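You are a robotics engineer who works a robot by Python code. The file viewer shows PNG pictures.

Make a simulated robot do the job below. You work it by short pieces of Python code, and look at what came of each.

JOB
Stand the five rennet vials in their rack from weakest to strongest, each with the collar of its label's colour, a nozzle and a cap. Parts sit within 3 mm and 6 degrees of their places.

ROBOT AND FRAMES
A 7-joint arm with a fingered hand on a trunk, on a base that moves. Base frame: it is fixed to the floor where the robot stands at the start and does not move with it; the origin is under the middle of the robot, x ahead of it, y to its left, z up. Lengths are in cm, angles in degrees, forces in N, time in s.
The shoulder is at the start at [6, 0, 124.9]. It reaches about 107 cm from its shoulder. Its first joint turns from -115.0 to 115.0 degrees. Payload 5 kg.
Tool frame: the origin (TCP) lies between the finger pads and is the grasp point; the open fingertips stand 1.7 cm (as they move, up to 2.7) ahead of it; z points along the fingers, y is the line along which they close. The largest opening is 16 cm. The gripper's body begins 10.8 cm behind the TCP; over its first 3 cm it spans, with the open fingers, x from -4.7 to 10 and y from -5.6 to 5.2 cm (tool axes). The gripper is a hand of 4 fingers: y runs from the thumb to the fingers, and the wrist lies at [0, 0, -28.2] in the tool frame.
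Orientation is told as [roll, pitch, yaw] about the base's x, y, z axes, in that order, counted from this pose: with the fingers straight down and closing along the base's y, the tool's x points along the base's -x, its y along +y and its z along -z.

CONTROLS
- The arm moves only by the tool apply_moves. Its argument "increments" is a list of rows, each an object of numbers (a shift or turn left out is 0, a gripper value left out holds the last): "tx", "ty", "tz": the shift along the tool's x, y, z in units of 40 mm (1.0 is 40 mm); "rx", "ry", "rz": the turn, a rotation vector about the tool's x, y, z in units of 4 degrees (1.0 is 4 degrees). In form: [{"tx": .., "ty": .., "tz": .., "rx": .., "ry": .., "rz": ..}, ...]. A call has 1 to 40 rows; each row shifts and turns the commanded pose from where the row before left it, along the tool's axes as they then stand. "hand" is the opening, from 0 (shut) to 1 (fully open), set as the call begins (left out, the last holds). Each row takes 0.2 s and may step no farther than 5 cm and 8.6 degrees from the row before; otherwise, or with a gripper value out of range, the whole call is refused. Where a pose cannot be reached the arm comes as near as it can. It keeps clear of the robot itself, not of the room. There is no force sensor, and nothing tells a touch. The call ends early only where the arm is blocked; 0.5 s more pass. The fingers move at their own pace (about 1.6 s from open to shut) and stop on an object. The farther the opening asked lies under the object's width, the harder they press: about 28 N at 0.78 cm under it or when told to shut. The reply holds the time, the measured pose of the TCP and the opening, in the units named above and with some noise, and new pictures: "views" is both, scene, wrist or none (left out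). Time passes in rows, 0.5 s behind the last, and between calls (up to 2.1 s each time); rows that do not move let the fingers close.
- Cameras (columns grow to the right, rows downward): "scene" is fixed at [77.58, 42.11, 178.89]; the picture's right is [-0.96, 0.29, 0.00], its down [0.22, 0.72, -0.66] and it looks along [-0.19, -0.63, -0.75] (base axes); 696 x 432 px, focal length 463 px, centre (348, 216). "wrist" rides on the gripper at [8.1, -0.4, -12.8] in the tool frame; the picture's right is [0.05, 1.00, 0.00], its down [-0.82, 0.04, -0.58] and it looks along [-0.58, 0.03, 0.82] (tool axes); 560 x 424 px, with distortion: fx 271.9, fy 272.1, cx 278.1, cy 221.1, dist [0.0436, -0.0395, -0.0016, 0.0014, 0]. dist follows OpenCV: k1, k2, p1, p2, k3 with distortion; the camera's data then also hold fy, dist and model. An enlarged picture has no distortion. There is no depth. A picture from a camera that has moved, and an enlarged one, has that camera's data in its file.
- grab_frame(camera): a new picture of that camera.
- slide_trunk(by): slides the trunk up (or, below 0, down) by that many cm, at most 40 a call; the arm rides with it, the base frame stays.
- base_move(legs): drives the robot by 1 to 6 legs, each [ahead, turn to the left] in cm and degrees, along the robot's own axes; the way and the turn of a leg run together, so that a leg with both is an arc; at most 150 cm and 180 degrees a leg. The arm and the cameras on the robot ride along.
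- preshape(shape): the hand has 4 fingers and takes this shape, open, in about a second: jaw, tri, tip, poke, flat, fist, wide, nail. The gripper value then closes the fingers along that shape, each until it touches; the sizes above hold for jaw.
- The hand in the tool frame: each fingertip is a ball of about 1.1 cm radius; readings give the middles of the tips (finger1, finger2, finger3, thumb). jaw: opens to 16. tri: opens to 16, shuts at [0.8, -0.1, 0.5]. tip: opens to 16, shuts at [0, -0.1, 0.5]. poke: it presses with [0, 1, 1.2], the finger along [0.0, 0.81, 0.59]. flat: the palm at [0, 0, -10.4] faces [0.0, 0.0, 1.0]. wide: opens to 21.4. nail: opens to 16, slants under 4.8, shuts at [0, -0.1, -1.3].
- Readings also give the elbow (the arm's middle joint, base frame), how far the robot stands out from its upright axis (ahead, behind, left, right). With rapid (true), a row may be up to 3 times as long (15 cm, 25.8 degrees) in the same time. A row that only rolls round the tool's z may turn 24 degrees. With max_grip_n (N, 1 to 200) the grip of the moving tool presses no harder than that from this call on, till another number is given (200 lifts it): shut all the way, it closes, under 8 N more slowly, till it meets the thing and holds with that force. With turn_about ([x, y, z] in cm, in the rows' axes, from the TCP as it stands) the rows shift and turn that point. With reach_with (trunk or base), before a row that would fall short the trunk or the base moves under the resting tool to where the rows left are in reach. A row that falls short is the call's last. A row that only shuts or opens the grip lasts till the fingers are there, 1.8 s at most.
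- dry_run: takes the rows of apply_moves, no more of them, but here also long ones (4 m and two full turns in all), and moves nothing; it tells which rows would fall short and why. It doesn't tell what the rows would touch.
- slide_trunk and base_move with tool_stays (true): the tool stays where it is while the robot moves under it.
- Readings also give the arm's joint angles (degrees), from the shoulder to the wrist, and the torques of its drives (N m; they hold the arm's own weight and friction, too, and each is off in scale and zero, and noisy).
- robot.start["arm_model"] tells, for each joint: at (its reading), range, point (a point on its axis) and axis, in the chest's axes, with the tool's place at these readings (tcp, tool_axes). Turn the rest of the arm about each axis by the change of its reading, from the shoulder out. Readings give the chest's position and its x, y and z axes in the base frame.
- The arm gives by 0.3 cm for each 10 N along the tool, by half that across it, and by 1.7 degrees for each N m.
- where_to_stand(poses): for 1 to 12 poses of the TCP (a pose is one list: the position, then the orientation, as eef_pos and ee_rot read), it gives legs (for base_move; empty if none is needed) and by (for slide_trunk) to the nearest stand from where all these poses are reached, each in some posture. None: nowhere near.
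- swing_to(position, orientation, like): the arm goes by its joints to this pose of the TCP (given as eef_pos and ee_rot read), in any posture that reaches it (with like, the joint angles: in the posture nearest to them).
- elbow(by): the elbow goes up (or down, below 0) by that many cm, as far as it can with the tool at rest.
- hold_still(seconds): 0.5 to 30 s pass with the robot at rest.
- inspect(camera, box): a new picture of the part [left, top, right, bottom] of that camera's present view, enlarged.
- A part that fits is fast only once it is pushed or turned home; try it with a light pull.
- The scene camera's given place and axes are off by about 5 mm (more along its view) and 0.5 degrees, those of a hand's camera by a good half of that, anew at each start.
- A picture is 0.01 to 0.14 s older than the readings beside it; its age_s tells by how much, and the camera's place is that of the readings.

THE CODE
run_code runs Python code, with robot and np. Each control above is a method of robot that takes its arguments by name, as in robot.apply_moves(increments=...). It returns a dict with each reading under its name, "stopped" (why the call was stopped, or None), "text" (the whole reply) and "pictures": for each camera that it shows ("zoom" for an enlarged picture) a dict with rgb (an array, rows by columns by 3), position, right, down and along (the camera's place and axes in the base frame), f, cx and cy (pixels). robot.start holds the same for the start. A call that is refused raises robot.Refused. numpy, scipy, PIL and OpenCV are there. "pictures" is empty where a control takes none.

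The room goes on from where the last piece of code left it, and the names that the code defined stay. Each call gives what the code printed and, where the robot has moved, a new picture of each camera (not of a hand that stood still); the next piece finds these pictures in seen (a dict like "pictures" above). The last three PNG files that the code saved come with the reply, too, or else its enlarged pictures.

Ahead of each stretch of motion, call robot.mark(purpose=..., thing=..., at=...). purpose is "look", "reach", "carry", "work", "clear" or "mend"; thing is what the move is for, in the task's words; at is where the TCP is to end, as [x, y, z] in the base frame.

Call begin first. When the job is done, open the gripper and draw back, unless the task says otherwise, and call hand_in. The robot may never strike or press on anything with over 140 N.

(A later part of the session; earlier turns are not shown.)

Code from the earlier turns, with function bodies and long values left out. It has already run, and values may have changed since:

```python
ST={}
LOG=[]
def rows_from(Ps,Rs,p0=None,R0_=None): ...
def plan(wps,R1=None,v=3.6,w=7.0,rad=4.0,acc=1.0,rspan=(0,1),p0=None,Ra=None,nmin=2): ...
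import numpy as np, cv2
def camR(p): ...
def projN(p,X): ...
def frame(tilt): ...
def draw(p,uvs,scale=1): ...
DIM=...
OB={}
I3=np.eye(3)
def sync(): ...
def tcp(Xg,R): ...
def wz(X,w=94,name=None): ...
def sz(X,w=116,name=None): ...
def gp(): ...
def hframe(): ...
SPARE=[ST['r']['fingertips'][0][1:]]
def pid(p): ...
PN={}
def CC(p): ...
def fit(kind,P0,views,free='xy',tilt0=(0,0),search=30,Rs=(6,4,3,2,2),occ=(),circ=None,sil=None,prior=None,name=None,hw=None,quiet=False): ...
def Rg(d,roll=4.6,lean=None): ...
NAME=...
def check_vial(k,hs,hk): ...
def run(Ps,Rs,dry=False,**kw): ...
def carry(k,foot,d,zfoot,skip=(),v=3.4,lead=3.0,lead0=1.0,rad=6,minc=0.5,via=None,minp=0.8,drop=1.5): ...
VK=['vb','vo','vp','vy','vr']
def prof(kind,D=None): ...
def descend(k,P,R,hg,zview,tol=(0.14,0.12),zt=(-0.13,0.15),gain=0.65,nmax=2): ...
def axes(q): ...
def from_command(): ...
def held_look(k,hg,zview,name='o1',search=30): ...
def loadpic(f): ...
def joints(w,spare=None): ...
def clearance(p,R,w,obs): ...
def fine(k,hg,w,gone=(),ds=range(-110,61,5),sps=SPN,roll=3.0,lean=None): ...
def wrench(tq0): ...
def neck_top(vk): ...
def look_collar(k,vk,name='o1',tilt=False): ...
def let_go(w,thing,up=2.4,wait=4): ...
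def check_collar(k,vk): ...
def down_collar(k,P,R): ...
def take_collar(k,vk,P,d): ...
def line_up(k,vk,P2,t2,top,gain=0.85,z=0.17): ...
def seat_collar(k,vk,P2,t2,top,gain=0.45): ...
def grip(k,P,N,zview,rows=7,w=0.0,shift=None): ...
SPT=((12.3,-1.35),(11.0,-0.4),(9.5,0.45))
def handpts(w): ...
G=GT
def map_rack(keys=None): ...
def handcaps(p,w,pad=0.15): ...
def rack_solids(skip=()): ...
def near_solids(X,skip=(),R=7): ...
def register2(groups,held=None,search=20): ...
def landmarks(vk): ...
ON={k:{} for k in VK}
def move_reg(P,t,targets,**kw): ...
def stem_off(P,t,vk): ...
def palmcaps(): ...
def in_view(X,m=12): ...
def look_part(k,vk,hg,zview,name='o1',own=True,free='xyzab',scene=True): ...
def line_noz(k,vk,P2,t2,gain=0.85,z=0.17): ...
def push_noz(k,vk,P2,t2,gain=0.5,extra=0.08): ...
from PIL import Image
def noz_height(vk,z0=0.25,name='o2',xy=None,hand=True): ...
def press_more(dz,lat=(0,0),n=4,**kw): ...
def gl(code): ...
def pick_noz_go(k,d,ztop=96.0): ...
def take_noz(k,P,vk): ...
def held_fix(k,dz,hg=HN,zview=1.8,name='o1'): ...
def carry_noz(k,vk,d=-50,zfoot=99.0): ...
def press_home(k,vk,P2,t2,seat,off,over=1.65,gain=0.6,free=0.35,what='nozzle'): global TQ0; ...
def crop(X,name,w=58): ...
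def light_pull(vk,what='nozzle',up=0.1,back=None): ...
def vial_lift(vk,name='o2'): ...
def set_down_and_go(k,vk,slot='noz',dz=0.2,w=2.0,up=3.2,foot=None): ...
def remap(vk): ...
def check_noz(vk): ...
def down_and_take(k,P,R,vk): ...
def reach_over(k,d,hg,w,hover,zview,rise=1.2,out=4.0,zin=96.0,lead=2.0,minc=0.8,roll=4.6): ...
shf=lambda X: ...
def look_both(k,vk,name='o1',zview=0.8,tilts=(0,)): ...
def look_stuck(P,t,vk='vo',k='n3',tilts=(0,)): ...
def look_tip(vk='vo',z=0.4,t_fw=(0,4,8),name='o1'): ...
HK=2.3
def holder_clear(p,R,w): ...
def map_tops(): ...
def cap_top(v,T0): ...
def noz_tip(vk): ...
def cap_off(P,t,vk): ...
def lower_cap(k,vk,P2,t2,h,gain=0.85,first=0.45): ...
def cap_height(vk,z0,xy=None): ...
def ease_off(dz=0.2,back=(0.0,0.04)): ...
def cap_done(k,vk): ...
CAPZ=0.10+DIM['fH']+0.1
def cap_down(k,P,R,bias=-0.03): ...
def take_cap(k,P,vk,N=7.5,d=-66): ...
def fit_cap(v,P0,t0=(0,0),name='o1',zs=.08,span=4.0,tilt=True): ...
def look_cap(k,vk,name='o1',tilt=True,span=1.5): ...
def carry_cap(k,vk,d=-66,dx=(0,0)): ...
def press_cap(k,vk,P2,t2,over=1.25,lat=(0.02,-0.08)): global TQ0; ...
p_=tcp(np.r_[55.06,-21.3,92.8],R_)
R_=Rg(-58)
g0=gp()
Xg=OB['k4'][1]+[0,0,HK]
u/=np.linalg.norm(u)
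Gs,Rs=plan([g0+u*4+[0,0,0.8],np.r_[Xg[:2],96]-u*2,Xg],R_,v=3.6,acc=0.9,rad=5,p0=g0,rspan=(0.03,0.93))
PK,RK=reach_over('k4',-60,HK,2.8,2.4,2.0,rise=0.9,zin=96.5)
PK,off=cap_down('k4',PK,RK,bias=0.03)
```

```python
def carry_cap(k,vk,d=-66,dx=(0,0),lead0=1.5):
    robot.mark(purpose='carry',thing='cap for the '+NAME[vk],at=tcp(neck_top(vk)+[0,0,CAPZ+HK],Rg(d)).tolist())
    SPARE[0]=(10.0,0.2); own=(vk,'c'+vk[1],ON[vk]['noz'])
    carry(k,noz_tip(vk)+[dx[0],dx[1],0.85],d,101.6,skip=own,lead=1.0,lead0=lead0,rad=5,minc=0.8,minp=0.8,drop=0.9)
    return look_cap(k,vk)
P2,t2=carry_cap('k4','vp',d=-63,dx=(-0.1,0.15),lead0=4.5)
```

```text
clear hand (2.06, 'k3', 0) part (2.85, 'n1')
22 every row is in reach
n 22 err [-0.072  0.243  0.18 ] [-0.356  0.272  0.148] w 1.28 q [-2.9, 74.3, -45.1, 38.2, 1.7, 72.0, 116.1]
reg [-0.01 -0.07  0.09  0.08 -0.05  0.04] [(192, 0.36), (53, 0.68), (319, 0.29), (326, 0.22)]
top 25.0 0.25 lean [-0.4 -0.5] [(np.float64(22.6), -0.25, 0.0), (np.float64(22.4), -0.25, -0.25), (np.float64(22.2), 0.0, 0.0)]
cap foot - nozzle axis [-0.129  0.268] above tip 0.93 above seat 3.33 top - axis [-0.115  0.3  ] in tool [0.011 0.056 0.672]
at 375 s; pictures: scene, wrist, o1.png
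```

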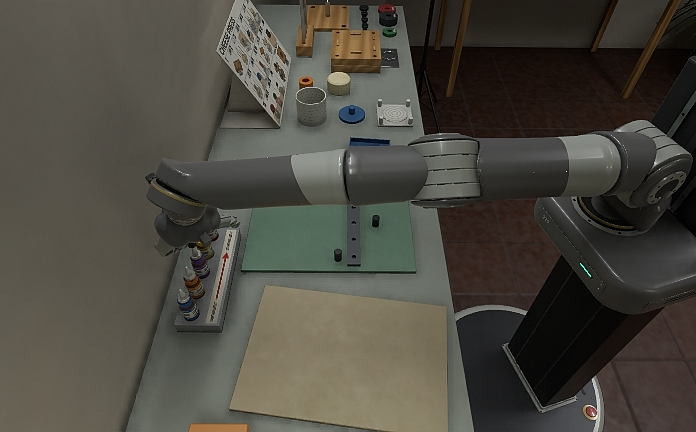

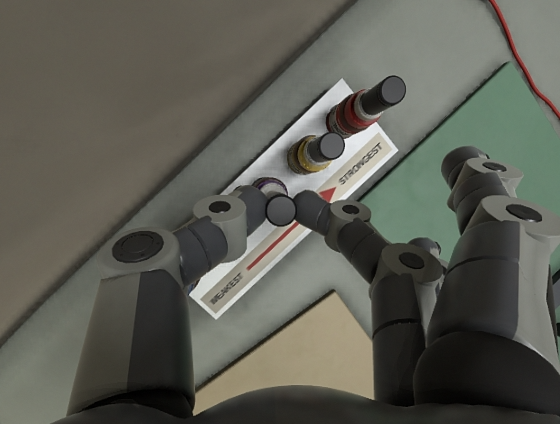

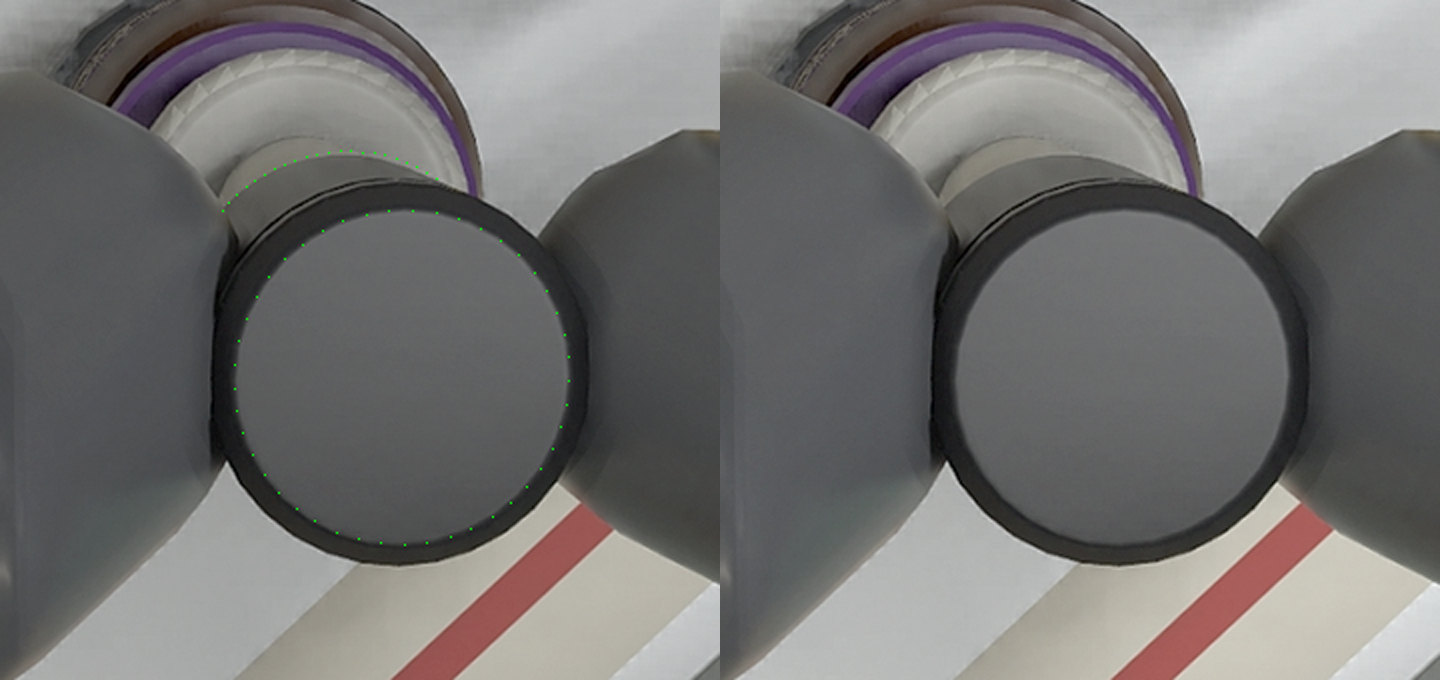

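```python
P2,t2=lower_cap('k4','vp',P2,t2,0.9,gain=1.1,first=0.6)
```

```text
n 6 err [ 0.035  0.2   -0.292] [-0.056 -0.166 -0.024] w 1.28 q [-2.5, 76.3, -44.7, 37.7, 2.5, 70.1, 117.5]
tq [1.22, -42.61, -8.39, -9.83, -0.58, -0.39, 0.01]
reg [ 0.06 -0.05 -0.07  0.03  0.03  0.05] [(174, 0.4), (73, 0.42), (315, 0.35), (326, 0.28)]
top 24.9 0.34 lean [-1.3  0. ] [(np.float64(22.2), -0.5, -0.75), (np.float64(21.9), -0.25, -0.75), (np.float64(21.8), -0.5, -0.5)]
cap foot - nozzle axis [0.024 0.112] above tip -1.62 above seat 0.77 top - axis [-0.011  0.175] in tool [0.013 0.045 0.679]
at 376 s; pictures: scene, wrist, o1.png
```

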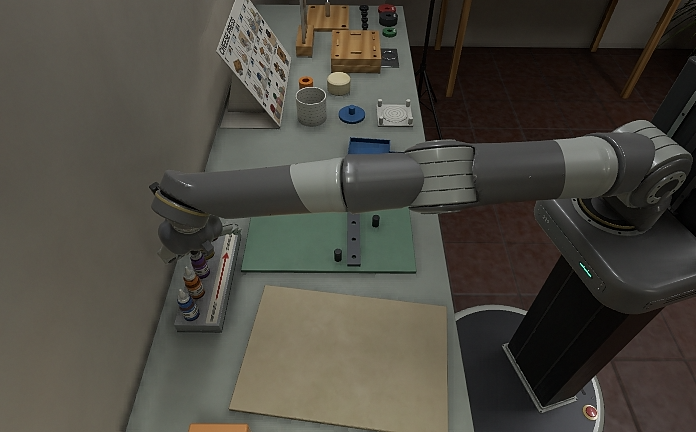

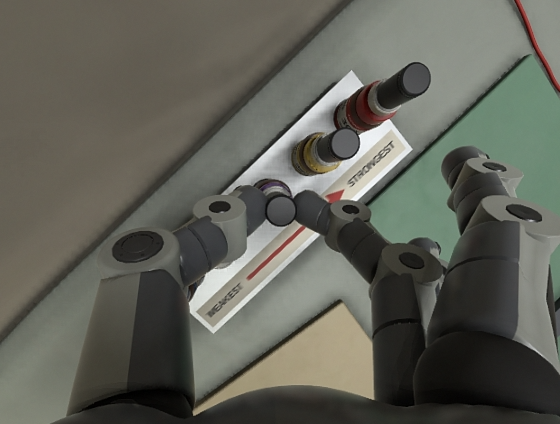

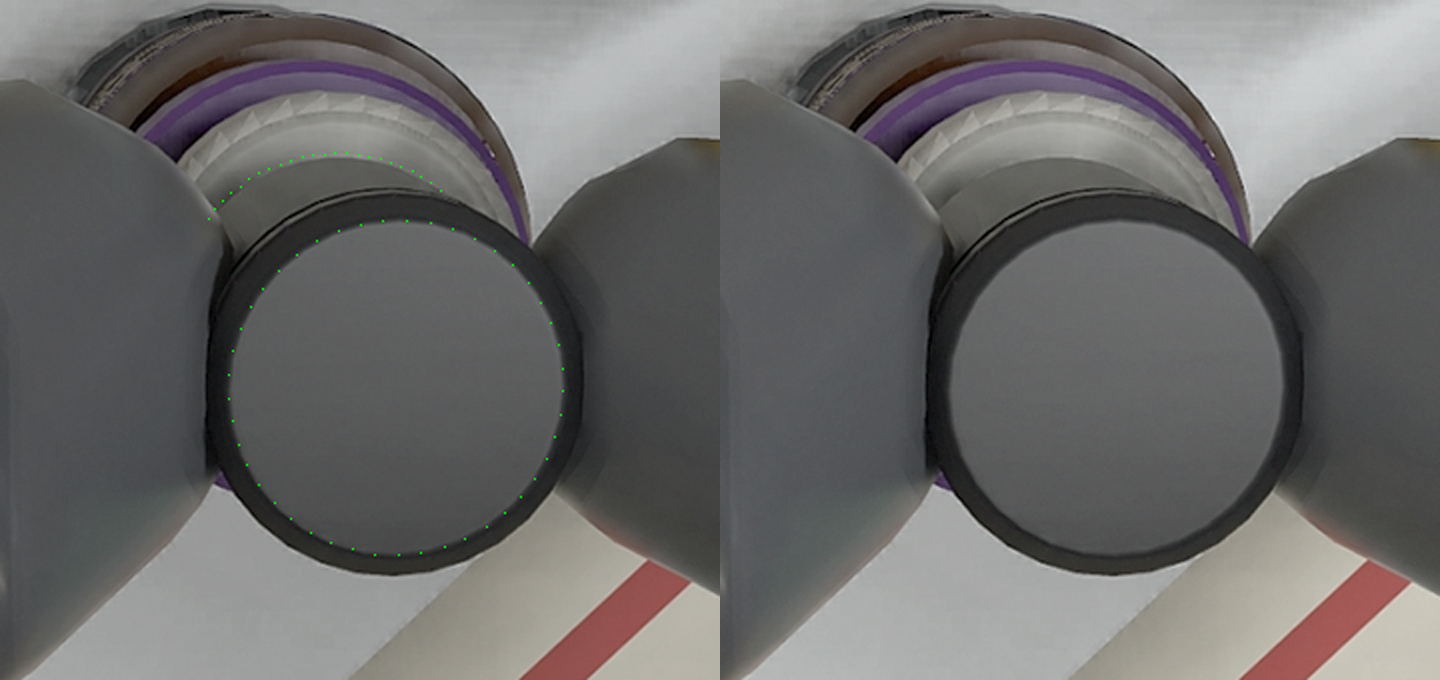

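```python
def cap_off(P,t,vk): return (P+frame(t)[:,2]*1.8-noz_tip(vk))[:2]
P2,t2=lower_cap('k4','vp',P2,t2,0.3,gain=0.95,first=0.2)
```

```text
n 3 err [-0.068 -0.011  0.148] [0.148 0.119 0.026] w 1.28 q [-2.4, 76.6, -44.6, 37.6, 2.6, 69.7, 117.6]
tq [0.43, -43.48, -8.17, -10.27, -0.54, -0.56, -0.14]
reg [-0.02 -0.03 -0.01  0.09  0.    0.05] [(170, 0.33), (57, 0.85), (315, 0.42), (326, 0.25)]
top 24.9 0.3 lean [-3.   0.4] [(np.float64(22.6), -1.5, -1.25), (np.float64(22.4), -1.5, -1.0), (np.float64(22.4), -1.5, -1.5)]
cap foot - nozzle axis [ 0.074 -0.062] above tip -2.0 above seat 0.39 top - axis [-0.022  0.074] in tool [0.039 0.041 0.687]
at 377 s; pictures: scene, wrist, o1.png
```

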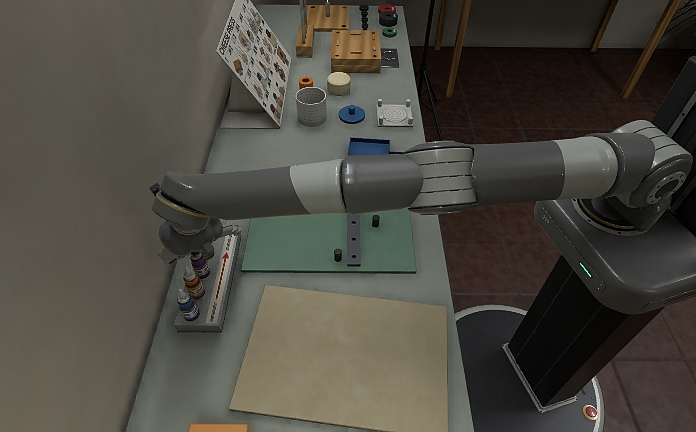

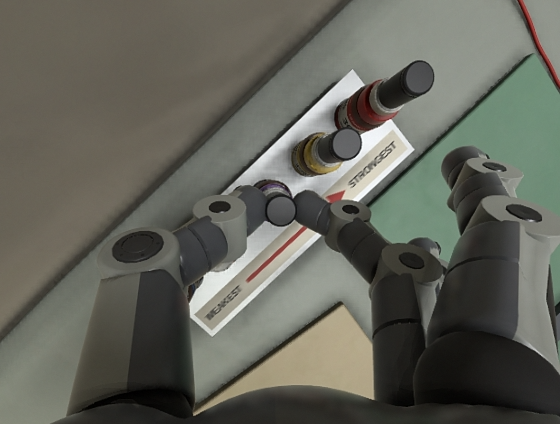

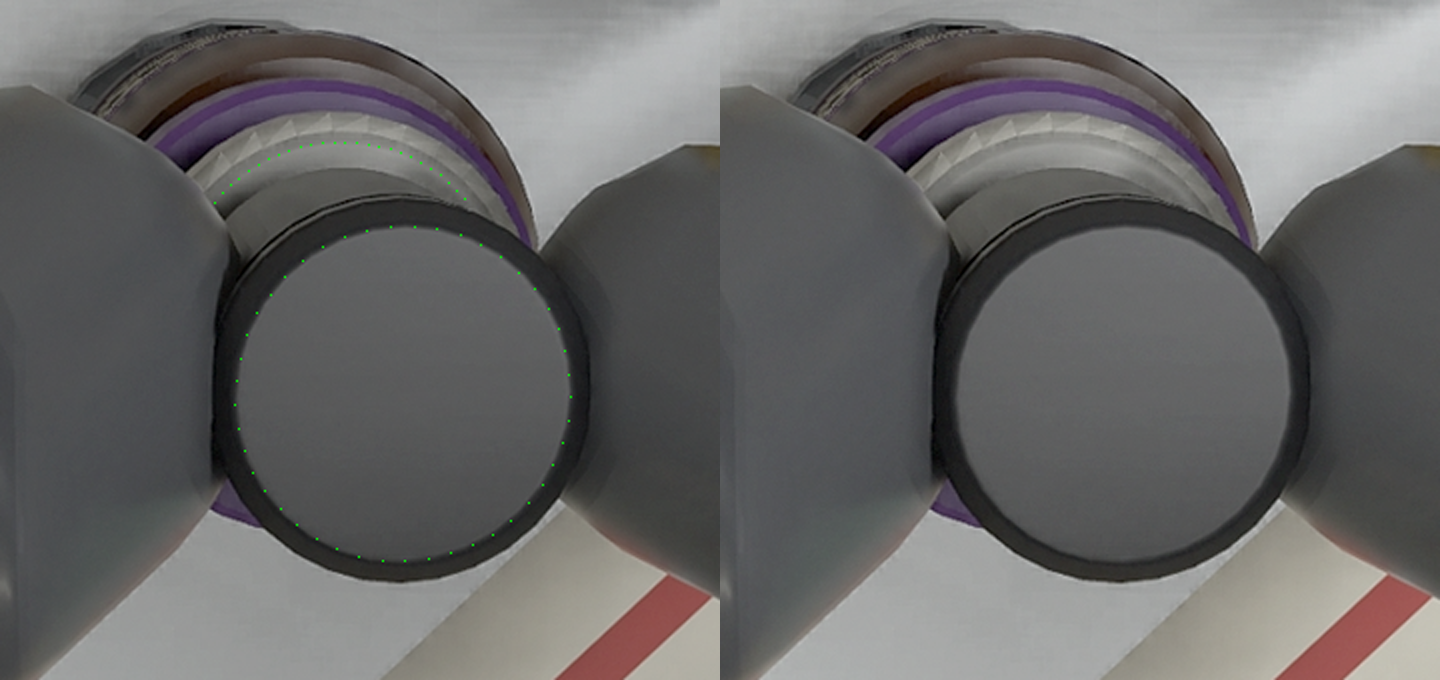

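```python
P2=P2+frame(t2)[:,2]*DIM['kH']-[0,0,DIM['kH']]; t2=np.zeros(2)
P2,t2,F_=press_cap('k4','vp',P2,t2,over=1.35,lat=(0.02,-0.12))
assert np.linalg.norm((P2-noz_tip('vp'))[:2])<0.2 and 10<F_<30
light_pull('vp',what='cap',up=0.25,back=np.array([-0.02,0.05])); print(vial_lift('vp')); crop(OB['vp'][1]+[0,0,8],'b')
```

```text
n 6 err [ 0.049 -0.174  0.12 ] [-0.091 -0.152 -0.079] w 1.14 q [-1.7, 78.3, -44.4, 36.3, 2.9, 69.1, 118.4]
force [0.29 3.82 0.35 0.44 0.22 0.26 0.08] 3.6 above nominal seat [ 0.07 -0.29 -1.23] w 1.14
reg [-0.06 -0.07 -0.    0.07  0.03  0.07] [(106, 1.0), (15, 1.1), (106, 0.79), (314, 0.46), (326, 0.3)]
top 25.0 0.26 lean [ 0. -0.] []
cap foot - nozzle axis [ 0.12  -0.106] above tip -2.44 above seat -0.05 top - axis [ 0.12  -0.106] in tool [ 0.42   0.049 -0.47 ]
Traceback (most recent call last):
  File "code205", line 4, in <module>
    assert np.linalg.norm((P2-noz_tip('vp'))[:2])<0.2 and 10<F_<30
           ^^^^^^^^^^^^^^^^^^^^^^^^^^^^^^^^^^^^^^^^^^^^^^^^^^^^^^^
AssertionError
at 385 s; pictures: scene, wrist, o1.png, a.png
```

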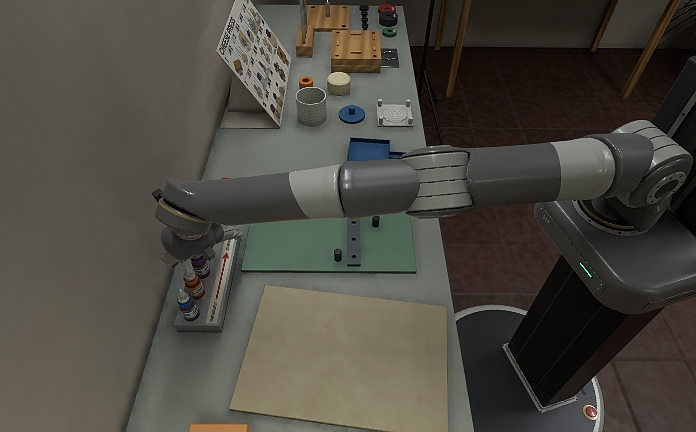

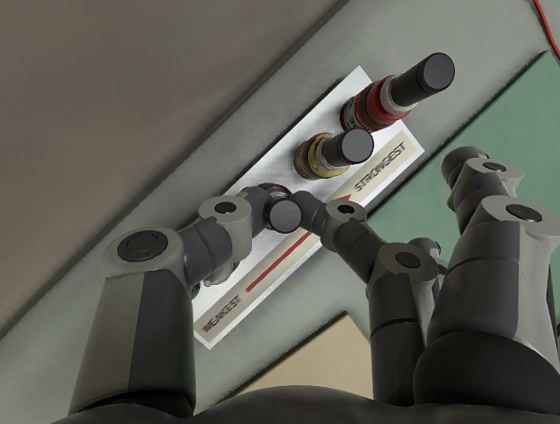

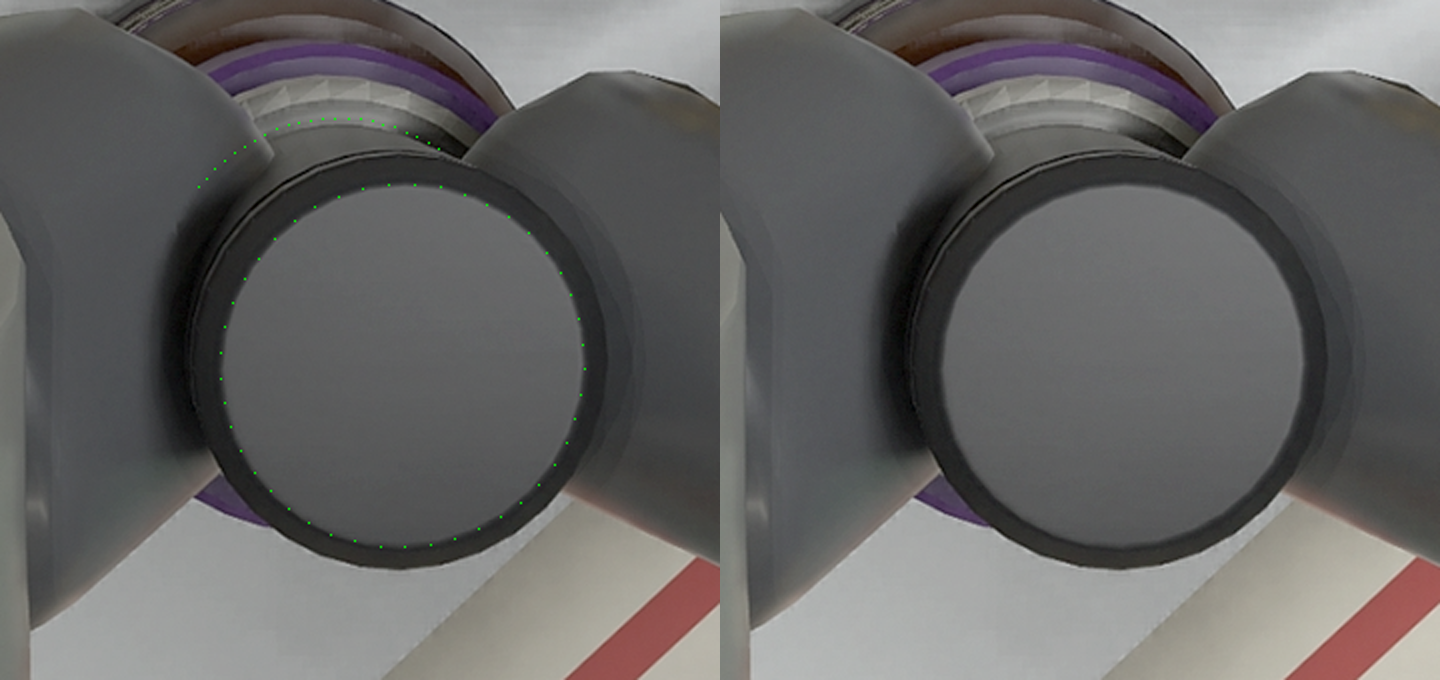

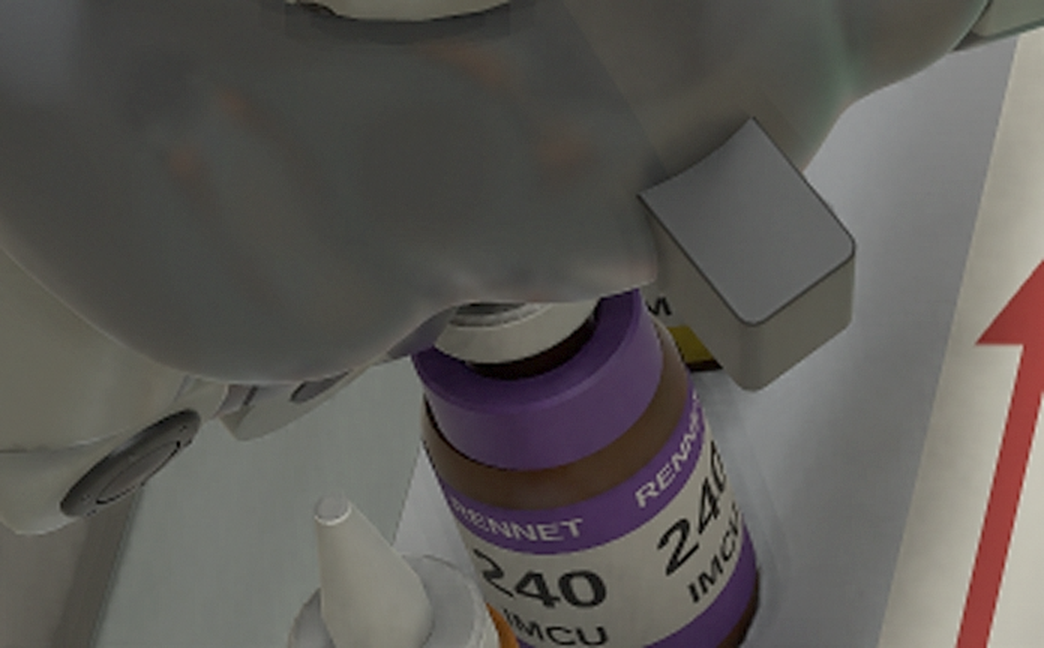

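```python
for l in LOG[-3:]: print(l['time_s'],l['eef_pos'],l['width'],l['fingertips'],l['joint torques'],l['stopped'])
print(ST['r']['text'][:400])
nt=neck_top('vp'); s_=sz(nt)
occ=[(prof(OB[j][0]),OB[j][1],I3) for j in ('vo','co','n3')]
Pv_,tv_=fit('vial',OB['vp'][1],[s_],'xyab',circ=[3,5,6,8],sil=[2],search=3,occ=occ+[(prof('collar'),OB['cp'][1],I3)],prior=[1,1,1,3,3]); i0=ST['ims'][0]
Pc_,_=fit('collar',OB['cp'][1],[s_],'xy',circ=[2,3,4],search=4,occ=occ+[(prof('noz'),nt+[0,0,0.2],I3)]); i1=ST['ims'][0]
a=sz(nt+[0,0,0.2],w=40); Image.fromarray(np.clip((a['rgb']/255.)**0.7*290,0,255).astype(np.uint8)).resize((1044,648),Image.LANCZOS).save('a.png')
b=wz(nt+[0,0,1.5]); Image.fromarray(np.clip((b['rgb']/255.)**0.7*280,0,255).astype(np.uint8)).resize((1120,848),Image.LANCZOS).save('b.png')
pc=CC(a); an=np.linspace(0,2*np.pi,72); ring=np.stack([np.cos(an),np.sin(an),0*an],1)
im=draw(pc,[np.r_[projN(pc,nt+[0,0,0.11]+ring*DIM['fR']),projN(pc,OB['cp'][1]+[0,0,DIM['cH']-.07]+ring*DIM['cR']),projN(pc,OB['cp'][1]+[0,0,.07]+ring*DIM['cR'])]])
Image.fromarray(np.array(im)).resize((1044,648),Image.LANCZOS).save('c.png')
```

```text
376.2 [90.14, -26.3, 99.67] 1.28 [[3.03, 9.52, 0.41], [-0.02, 1.71, 0.63], [-3.03, 9.43, 0.4], [0.03, -1.93, 0.42]] [1.22, -42.61, -8.39, -9.83, -0.58, -0.39, 0.01] None
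377.0 [90.1, -26.46, 99.41] 1.28 [[3.03, 9.52, 0.41], [-0.02, 1.71, 0.63], [-3.03, 9.43, 0.4], [0.03, -1.93, 0.42]] [0.43, -43.48, -8.17, -10.27, -0.54, -0.56, -0.14] None
378.7 [90.24, -26.75, 97.83] 1.14 [[3.03, 9.52, 0.41], [0.02, 1.21, 0.38], [-3.03, 9.43, 0.4], [-0.03, -1.64, 0.28]] [0.72, -39.66, -7.82, -9.83, -0.32, -0.3, -0.06] None
time_s: 378.7
eef_pos: [90.24, -26.75, 97.83]
ee_rot: [4.9, 26.7, 119.4]
width: 1.14
shape: tip
fingertips: [[3.03, 9.52, 0.41], [0.02, 1.21, 0.38], [-3.03, 9.43, 0.4], [-0.03, -1.64, 0.28]]
joint angles: [-1.7, 78.3, -44.4, 36.3, 2.9, 69.1, 118.4]
joint torques: [0.72, -39.66, -7.82, -9.83, -0.32, -0.3, -0.06]
elbow: [49.52, -1.64, 130.05]
joints allow a turn about the tool's z of: [60.0, -300.0]
vial P [ 90.259 -26.833  86.67 ] tilt [ 0.  -0.5] d [ 0.108 -0.021  0.   ] sd [0.09 0.35 2.66 0.84] med [0.29] n [81]
collar P [ 90.175 -26.841  93.617] tilt [0. 0.] d [ 0.022 -0.119  0.   ] sd [0.04 0.03] med [0.15] n [62]
at 387 s; pictures: a.png, b.png, c.png
```

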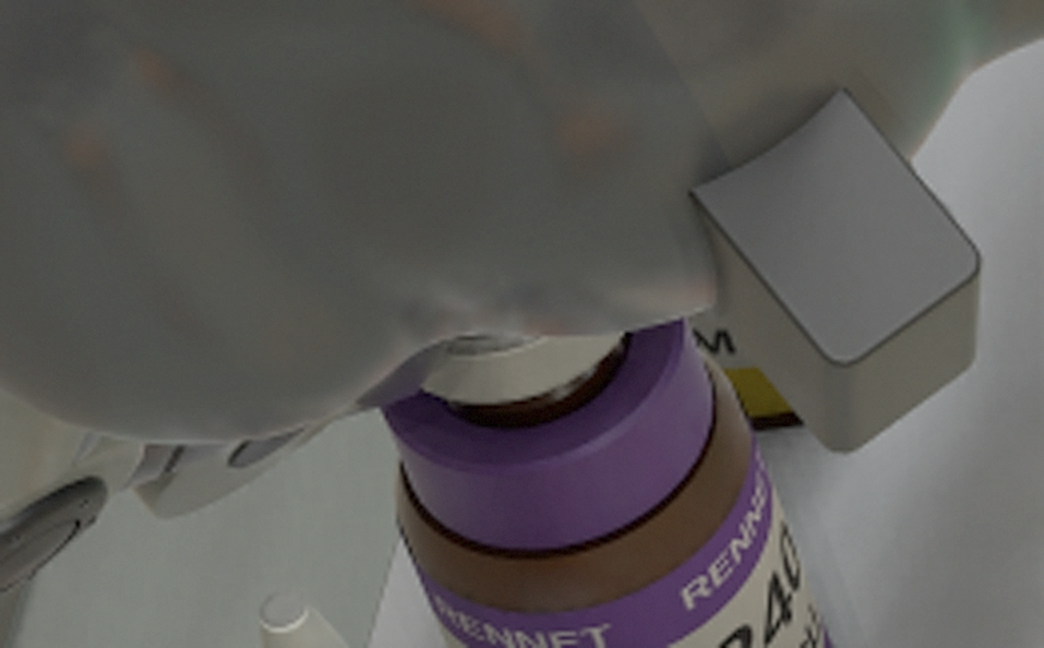

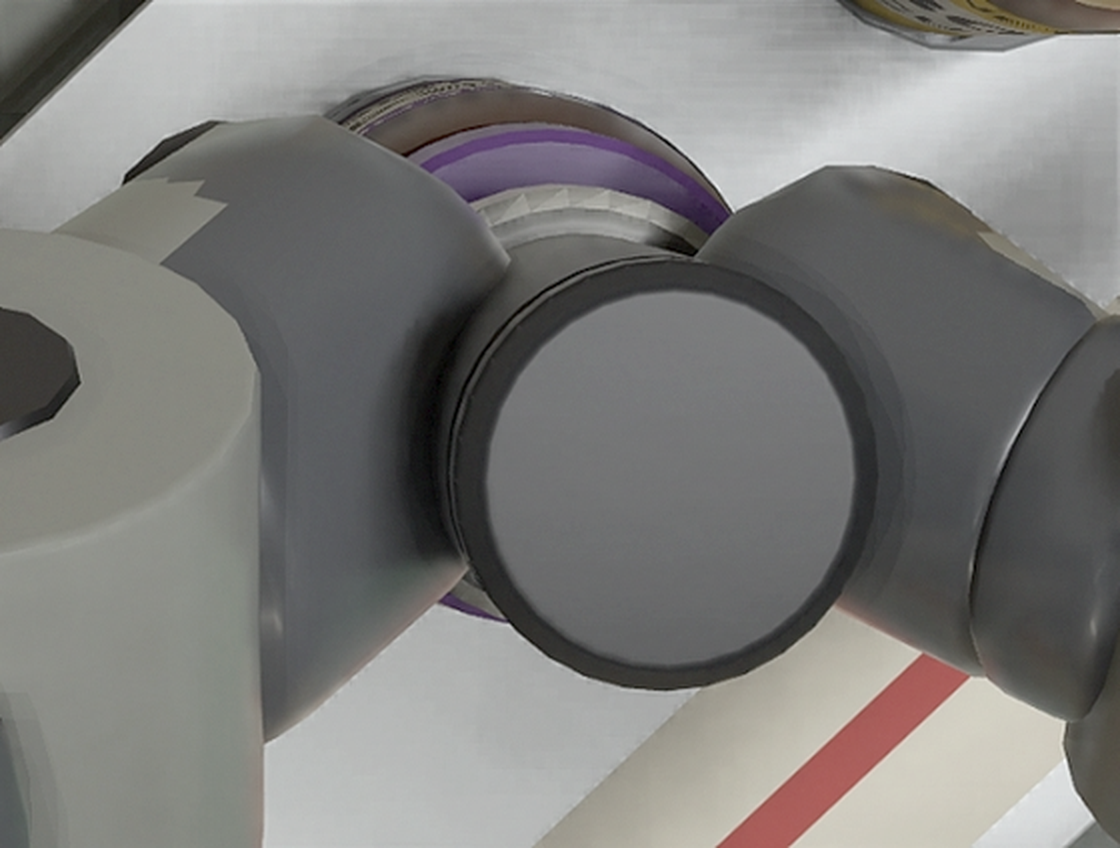

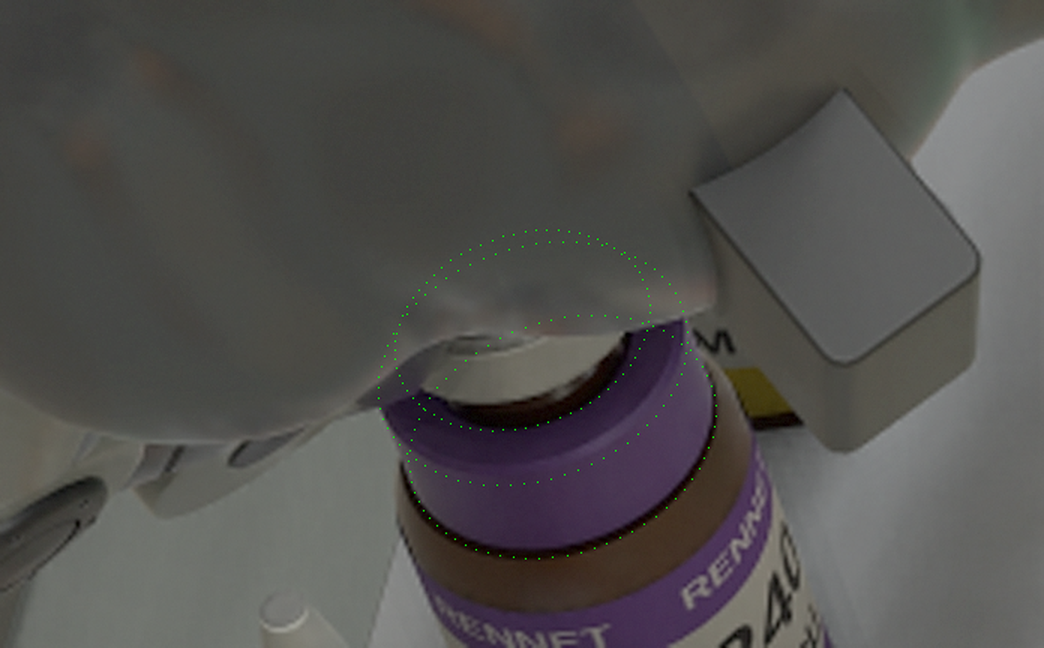

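```python
sync(); v=wz(nt+[0,0,2.0]); gs=[(wz(OB[j][1]+[0,0,8]),landmarks(j)) for j in ('vy','vr')]
register2(gs,(prof('cap'),nt+[0,0,CAPZ],I3))
for z0 in (0,0.3):
    P_,t_=fit_cap(v,nt+[0.12,-0.1,CAPZ+z0],(0,0),zs=1.0,tilt=False,name='o2'); print('cap foot - seat',(P_-nt-[0,0,CAPZ]).round(2),ST['fit'])
n_=PN[pid(v)]; s_h=camR(v).T@(n_[:3]+np.cross(np.radians(n_[3:]),camR(v)@(nt-v['position']))); print('hand - neck',hframe()@(gp()+s_h-nt))
a=sz(nt+[0,0,0.2],w=40); Image.fromarray(np.clip((a['rgb']/255.)**0.7*290,0,255).astype(np.uint8)).resize((1044,648),Image.LANCZOS).save('a.png')
b=wz(nt+[0,0,1.5],w=150); Image.fromarray(np.clip((b['rgb']/255.)**0.7*280,0,255).astype(np.uint8)).resize((1120,848),Image.LANCZOS).save('b.png')
```

```text
reg [ 0.07 -0.04  0.07  0.02 -0.    0.13] [(315, 0.37), (324, 0.32)]
top 25.0 0.44 lean [0. 0.] []
cap foot - seat [-0.03 -0.15  0.36] {'med': [0.4449739571343041], 'inl': [0.9027777777777778], 'n': [144]}
top 25.0 0.44 lean [0. 0.] []
cap foot - seat [-0.03 -0.15  0.36] {'med': [0.4448885518464218], 'inl': [0.9027777777777778], 'n': [144]}
hand - neck [ 0.343 -0.134  2.117]
at 387 s; pictures: o2.png, a.png, b.png
```

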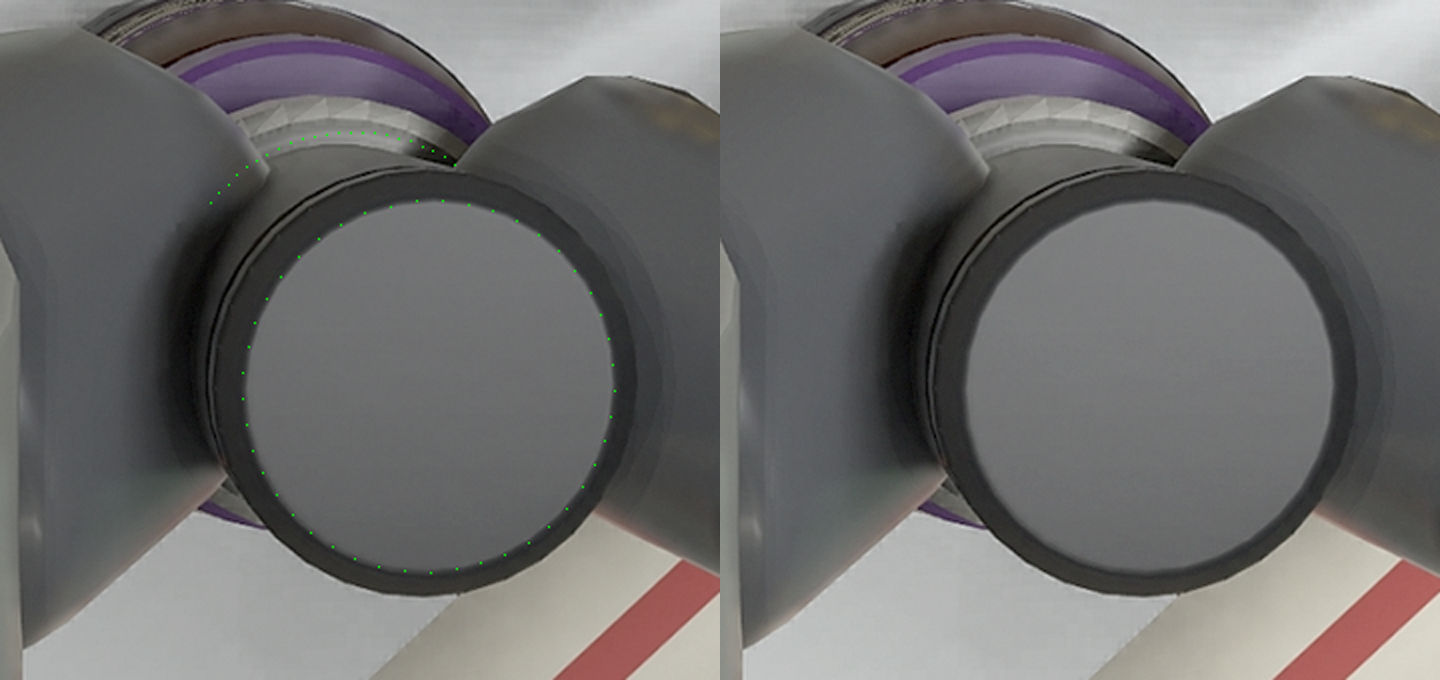

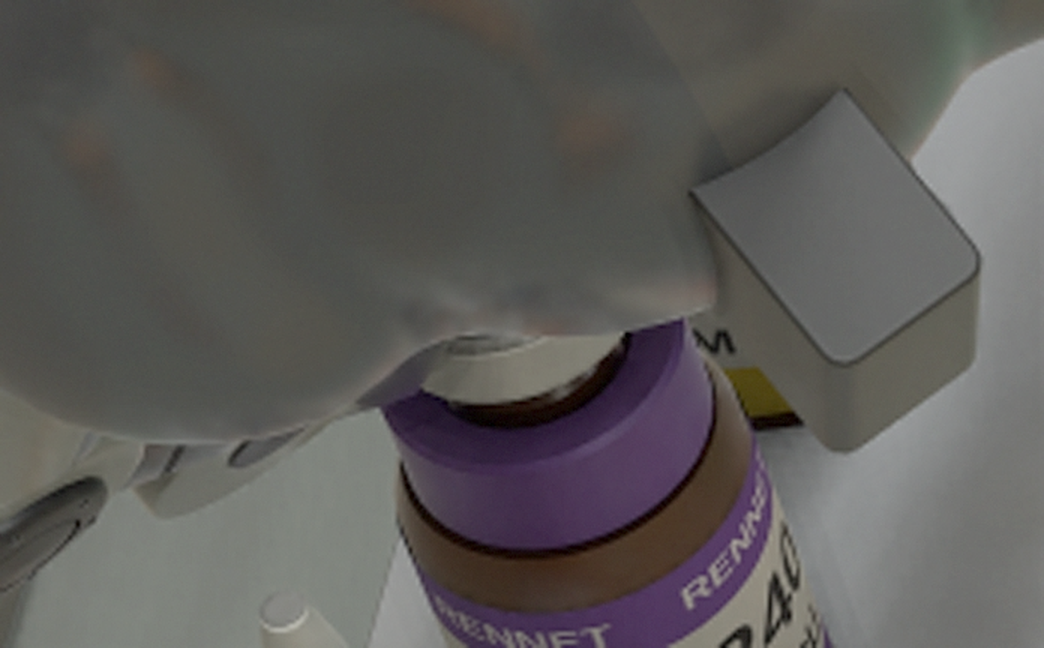

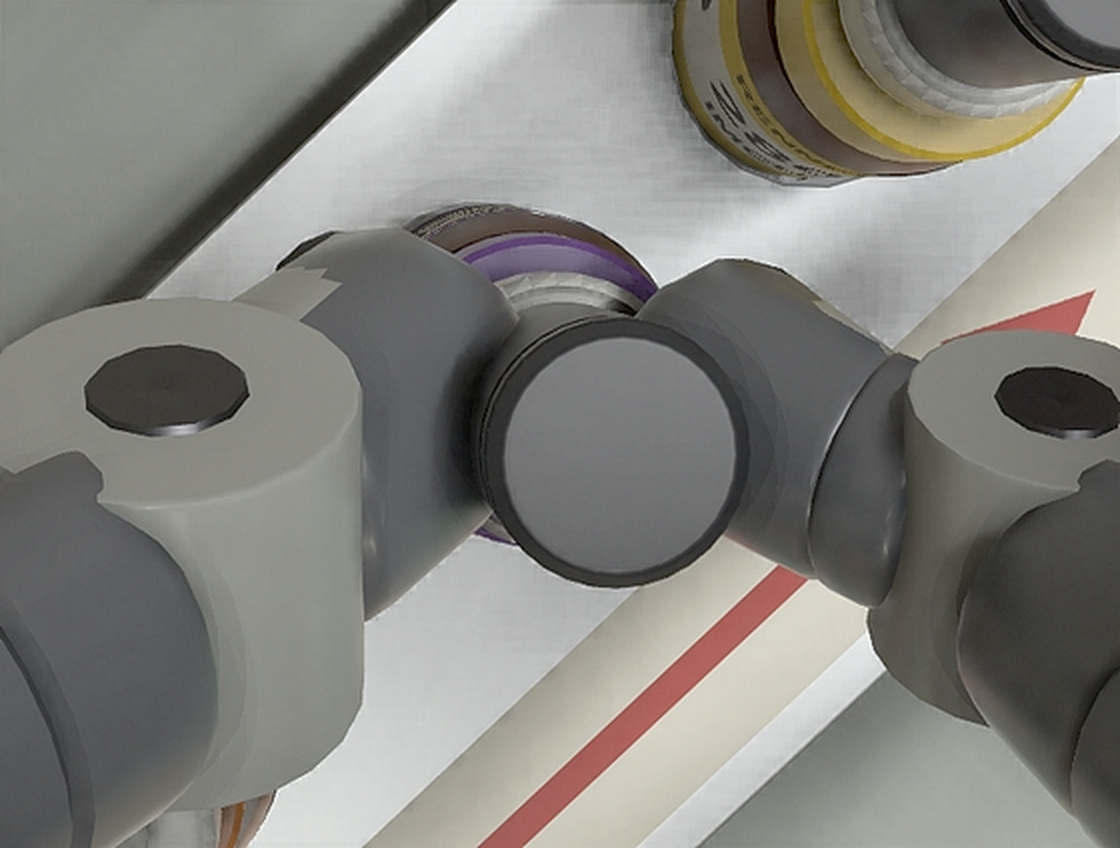

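```python
robot.mark(purpose='mend',thing='let go of the cap on the purple rennet vial (240) and rise over it',at=(ST['p']+[0,0,4.0]).tolist())
Ps,Rs=plan([ST['p']+[0,0,2.0]-0.1*hframe()[0],ST['p']+[0,0,4.1]-0.3*hframe()[0]+0.05*hframe()[1]],v=1.3,acc=0.6,rad=1)
run(np.r_[[ST['p']]*4,Ps],[ST['R']]*4+Rs,hand=2.8/16,max_grip_n=7.5); SPARE[0]=(12.3,-1.35)
print(ST['r']['time_s'])
def look_stack(vk,z0=0.0,name='o2'):
    nt=neck_top(vk); v=wz(nt+[0,0,2.0]); gs=[(wz(OB[j][1]+[0,0,8]),landmarks(j)) for j in VK if j!=vk and in_view(OB[j][1]+[0,0,8])]
    register2(gs,(prof('cap'),nt+[0,0,CAPZ],I3)); n=PN[pid(v)]; ST['shift']=camR(v).T@(n[:3]+np.cross(np.radians(n[3:]),camR(v)@(nt-v['position'])))
    P,t=fit_cap(v,nt+[0,0,CAPZ+z0],(0,0),zs=1.0,tilt=False,name=name); print('cap top - seat',(P-nt-[0,0,CAPZ]).round(2),'hand - neck',hframe()@(gp()+ST['shift']-nt))
    Pc,_=fit('collar',OB['c'+vk[1]][1],[v],'xy',search=10,occ=[(prof('cap'),P,I3),(prof('noz'),P-[0,0,CAPZ-0.11],I3)],quiet=True); print('collar moved',(Pc-OB['c'+vk[1]][1])[:2],np.round(ST['fit']['med'],2))
    crop(nt+[0,0,0.8],'a'); return P,Pc
P_,Pc_=look_stack('vp',0.3)
```

```text
n 9 err [ 0.068 -0.004 -0.413] [-0.06  -0.057 -0.137] w 2.7 q [-2.4, 75.1, -44.9, 37.3, 1.8, 71.8, 116.4]
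390.1
reg [ 0.03  0.01 -0.05  0.04  0.04  0.  ] [(141, 0.37), (76, 0.42), (318, 0.34), (326, 0.31)]
top 25.0 0.26 lean [0. 0.] []
cap top - seat [-0.01 -0.19  0.33] hand - neck [ 0.058 -0.187  5.933]
collar moved [ 0.127 -0.095] [0.88]
at 390 s; pictures: scene, wrist, o2.png, a.png
```

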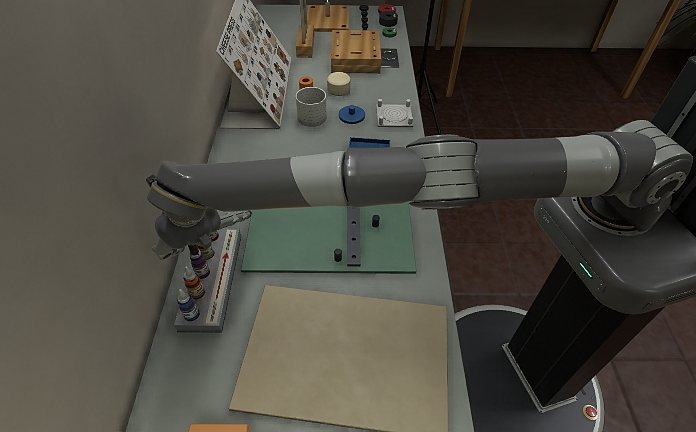

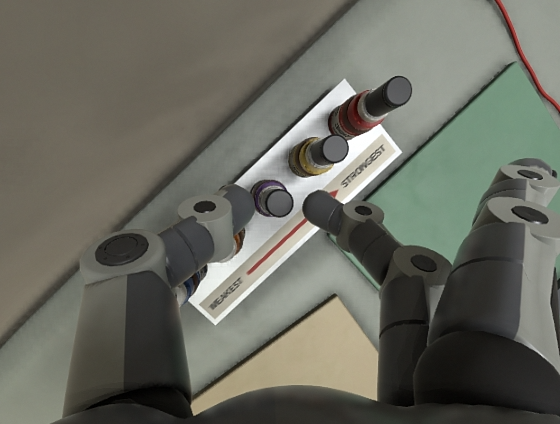

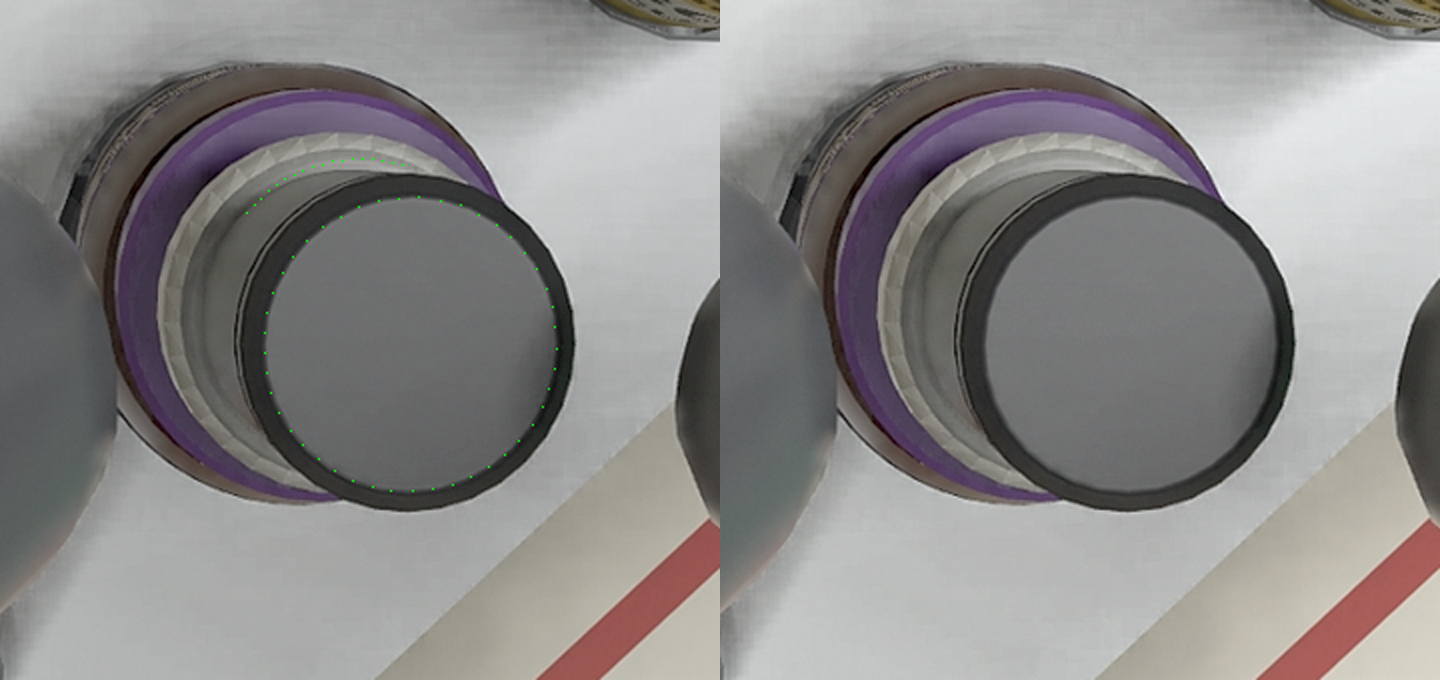

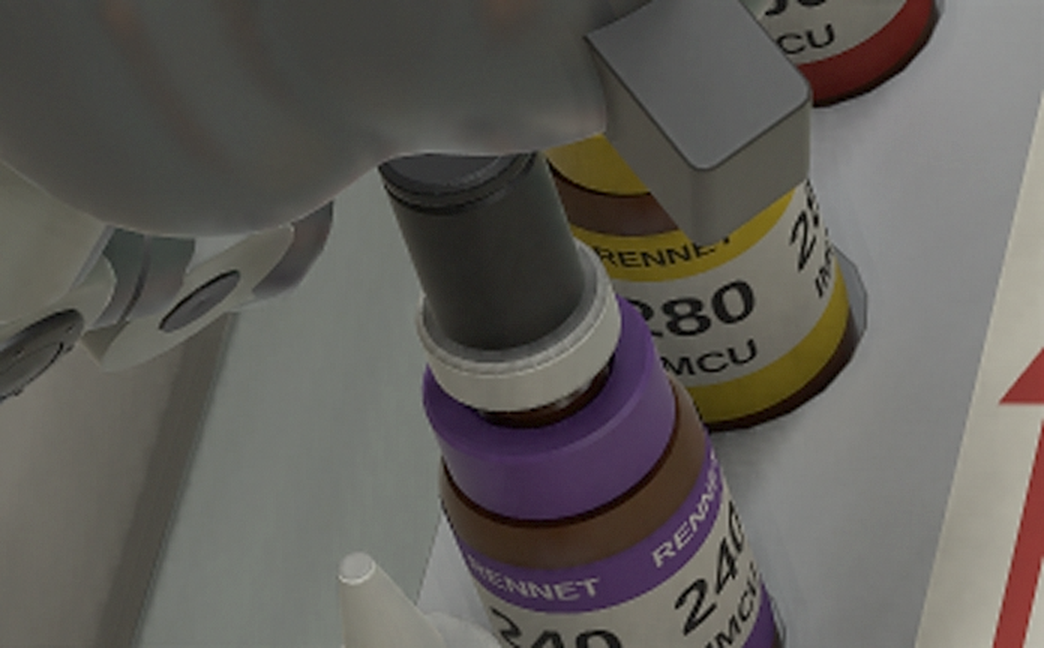

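```python
OB['n2'][1]=neck_top('vp')+[0.0,-0.1,0.45]; OB['k4'][1]=P_.copy(); ON['vp']['cap']='k4'
v0=OB['vp'][1].copy(); map_rack(['vp']); nt=neck_top('vp')
fw,cl=hframe()[:2]; top=P_+[0,0,DIM['kH']]; print('cap top - neck',hframe()@(top-nt))
gt=top+0.03*fw+0.15*cl+[0,0,1.85]-ST['shift']
robot.mark(purpose='mend',thing='press the nozzle of the purple rennet vial (240) home again, by the top of its cap',at=tcp(gt-[0,0,1.2],ST['R']).tolist())
Ps,Rs=plan([tcp(gt,ST['R'])],v=0.35,acc=0.25)
run(np.r_[Ps,[Ps[-1]]*4],Rs+[Rs[-1]]*4,hand=0,max_grip_n=15); SPARE[0]=ST['r']['fingertips'][0][1:]; print(ST['r']['fingertips'],ST['r']['joint torques'])
def hand_reg(vk):
    nt=neck_top(vk); gs=[(wz(OB[j][1]+[0,0,8]),landmarks(j)) for j in VK if j!=vk and in_view(OB[j][1]+[0,0,8])]; v=wz(nt+[0,0,4.0])
    register2(gs,(prof('cap'),nt+[0,0,CAPZ],I3)); n=PN[pid(v)]; ST['shift']=camR(v).T@(n[:3]+np.cross(np.radians(n[3:]),camR(v)@(nt-v['position'])))
    print('hand - neck',hframe()@(gp()+ST['shift']-nt)); Image.fromarray(np.clip((v['rgb']/255.)**0.7*280,0,255).astype(np.uint8)).resize((1120,848),Image.LANCZOS).save('b.png'); crop(nt+[0,0,0.8],'a')
hand_reg('vp')
```

```text
vp moved [0.011 0.182] off hole [-0.073  0.073] collar-vial [ 0.036 -0.266] 0.52 [0.24]
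cap top - neck [0.325 0.187 4.369]
n 7 err [-0.095  0.117  0.076] [0.073 0.054 0.074] w 0.0 q [-2.8, 74.1, -44.8, 39.3, 2.0, 70.7, 116.1]
[[3.0, 11.2, -0.39], [-0.06, 0.63, 0.64], [-3.0, 11.54, -0.78], [-0.03, -1.12, 0.32]] [1.49, -42.43, -7.57, -10.66, -0.46, -0.62, -0.09]
reg [ 0.04 -0.07 -0.01  0.08  0.03  0.04] [(318, 0.26), (327, 0.26)]
hand - neck [0.296 0.378 6.242]
at 392 s; pictures: scene, wrist, b.png, a.png
```

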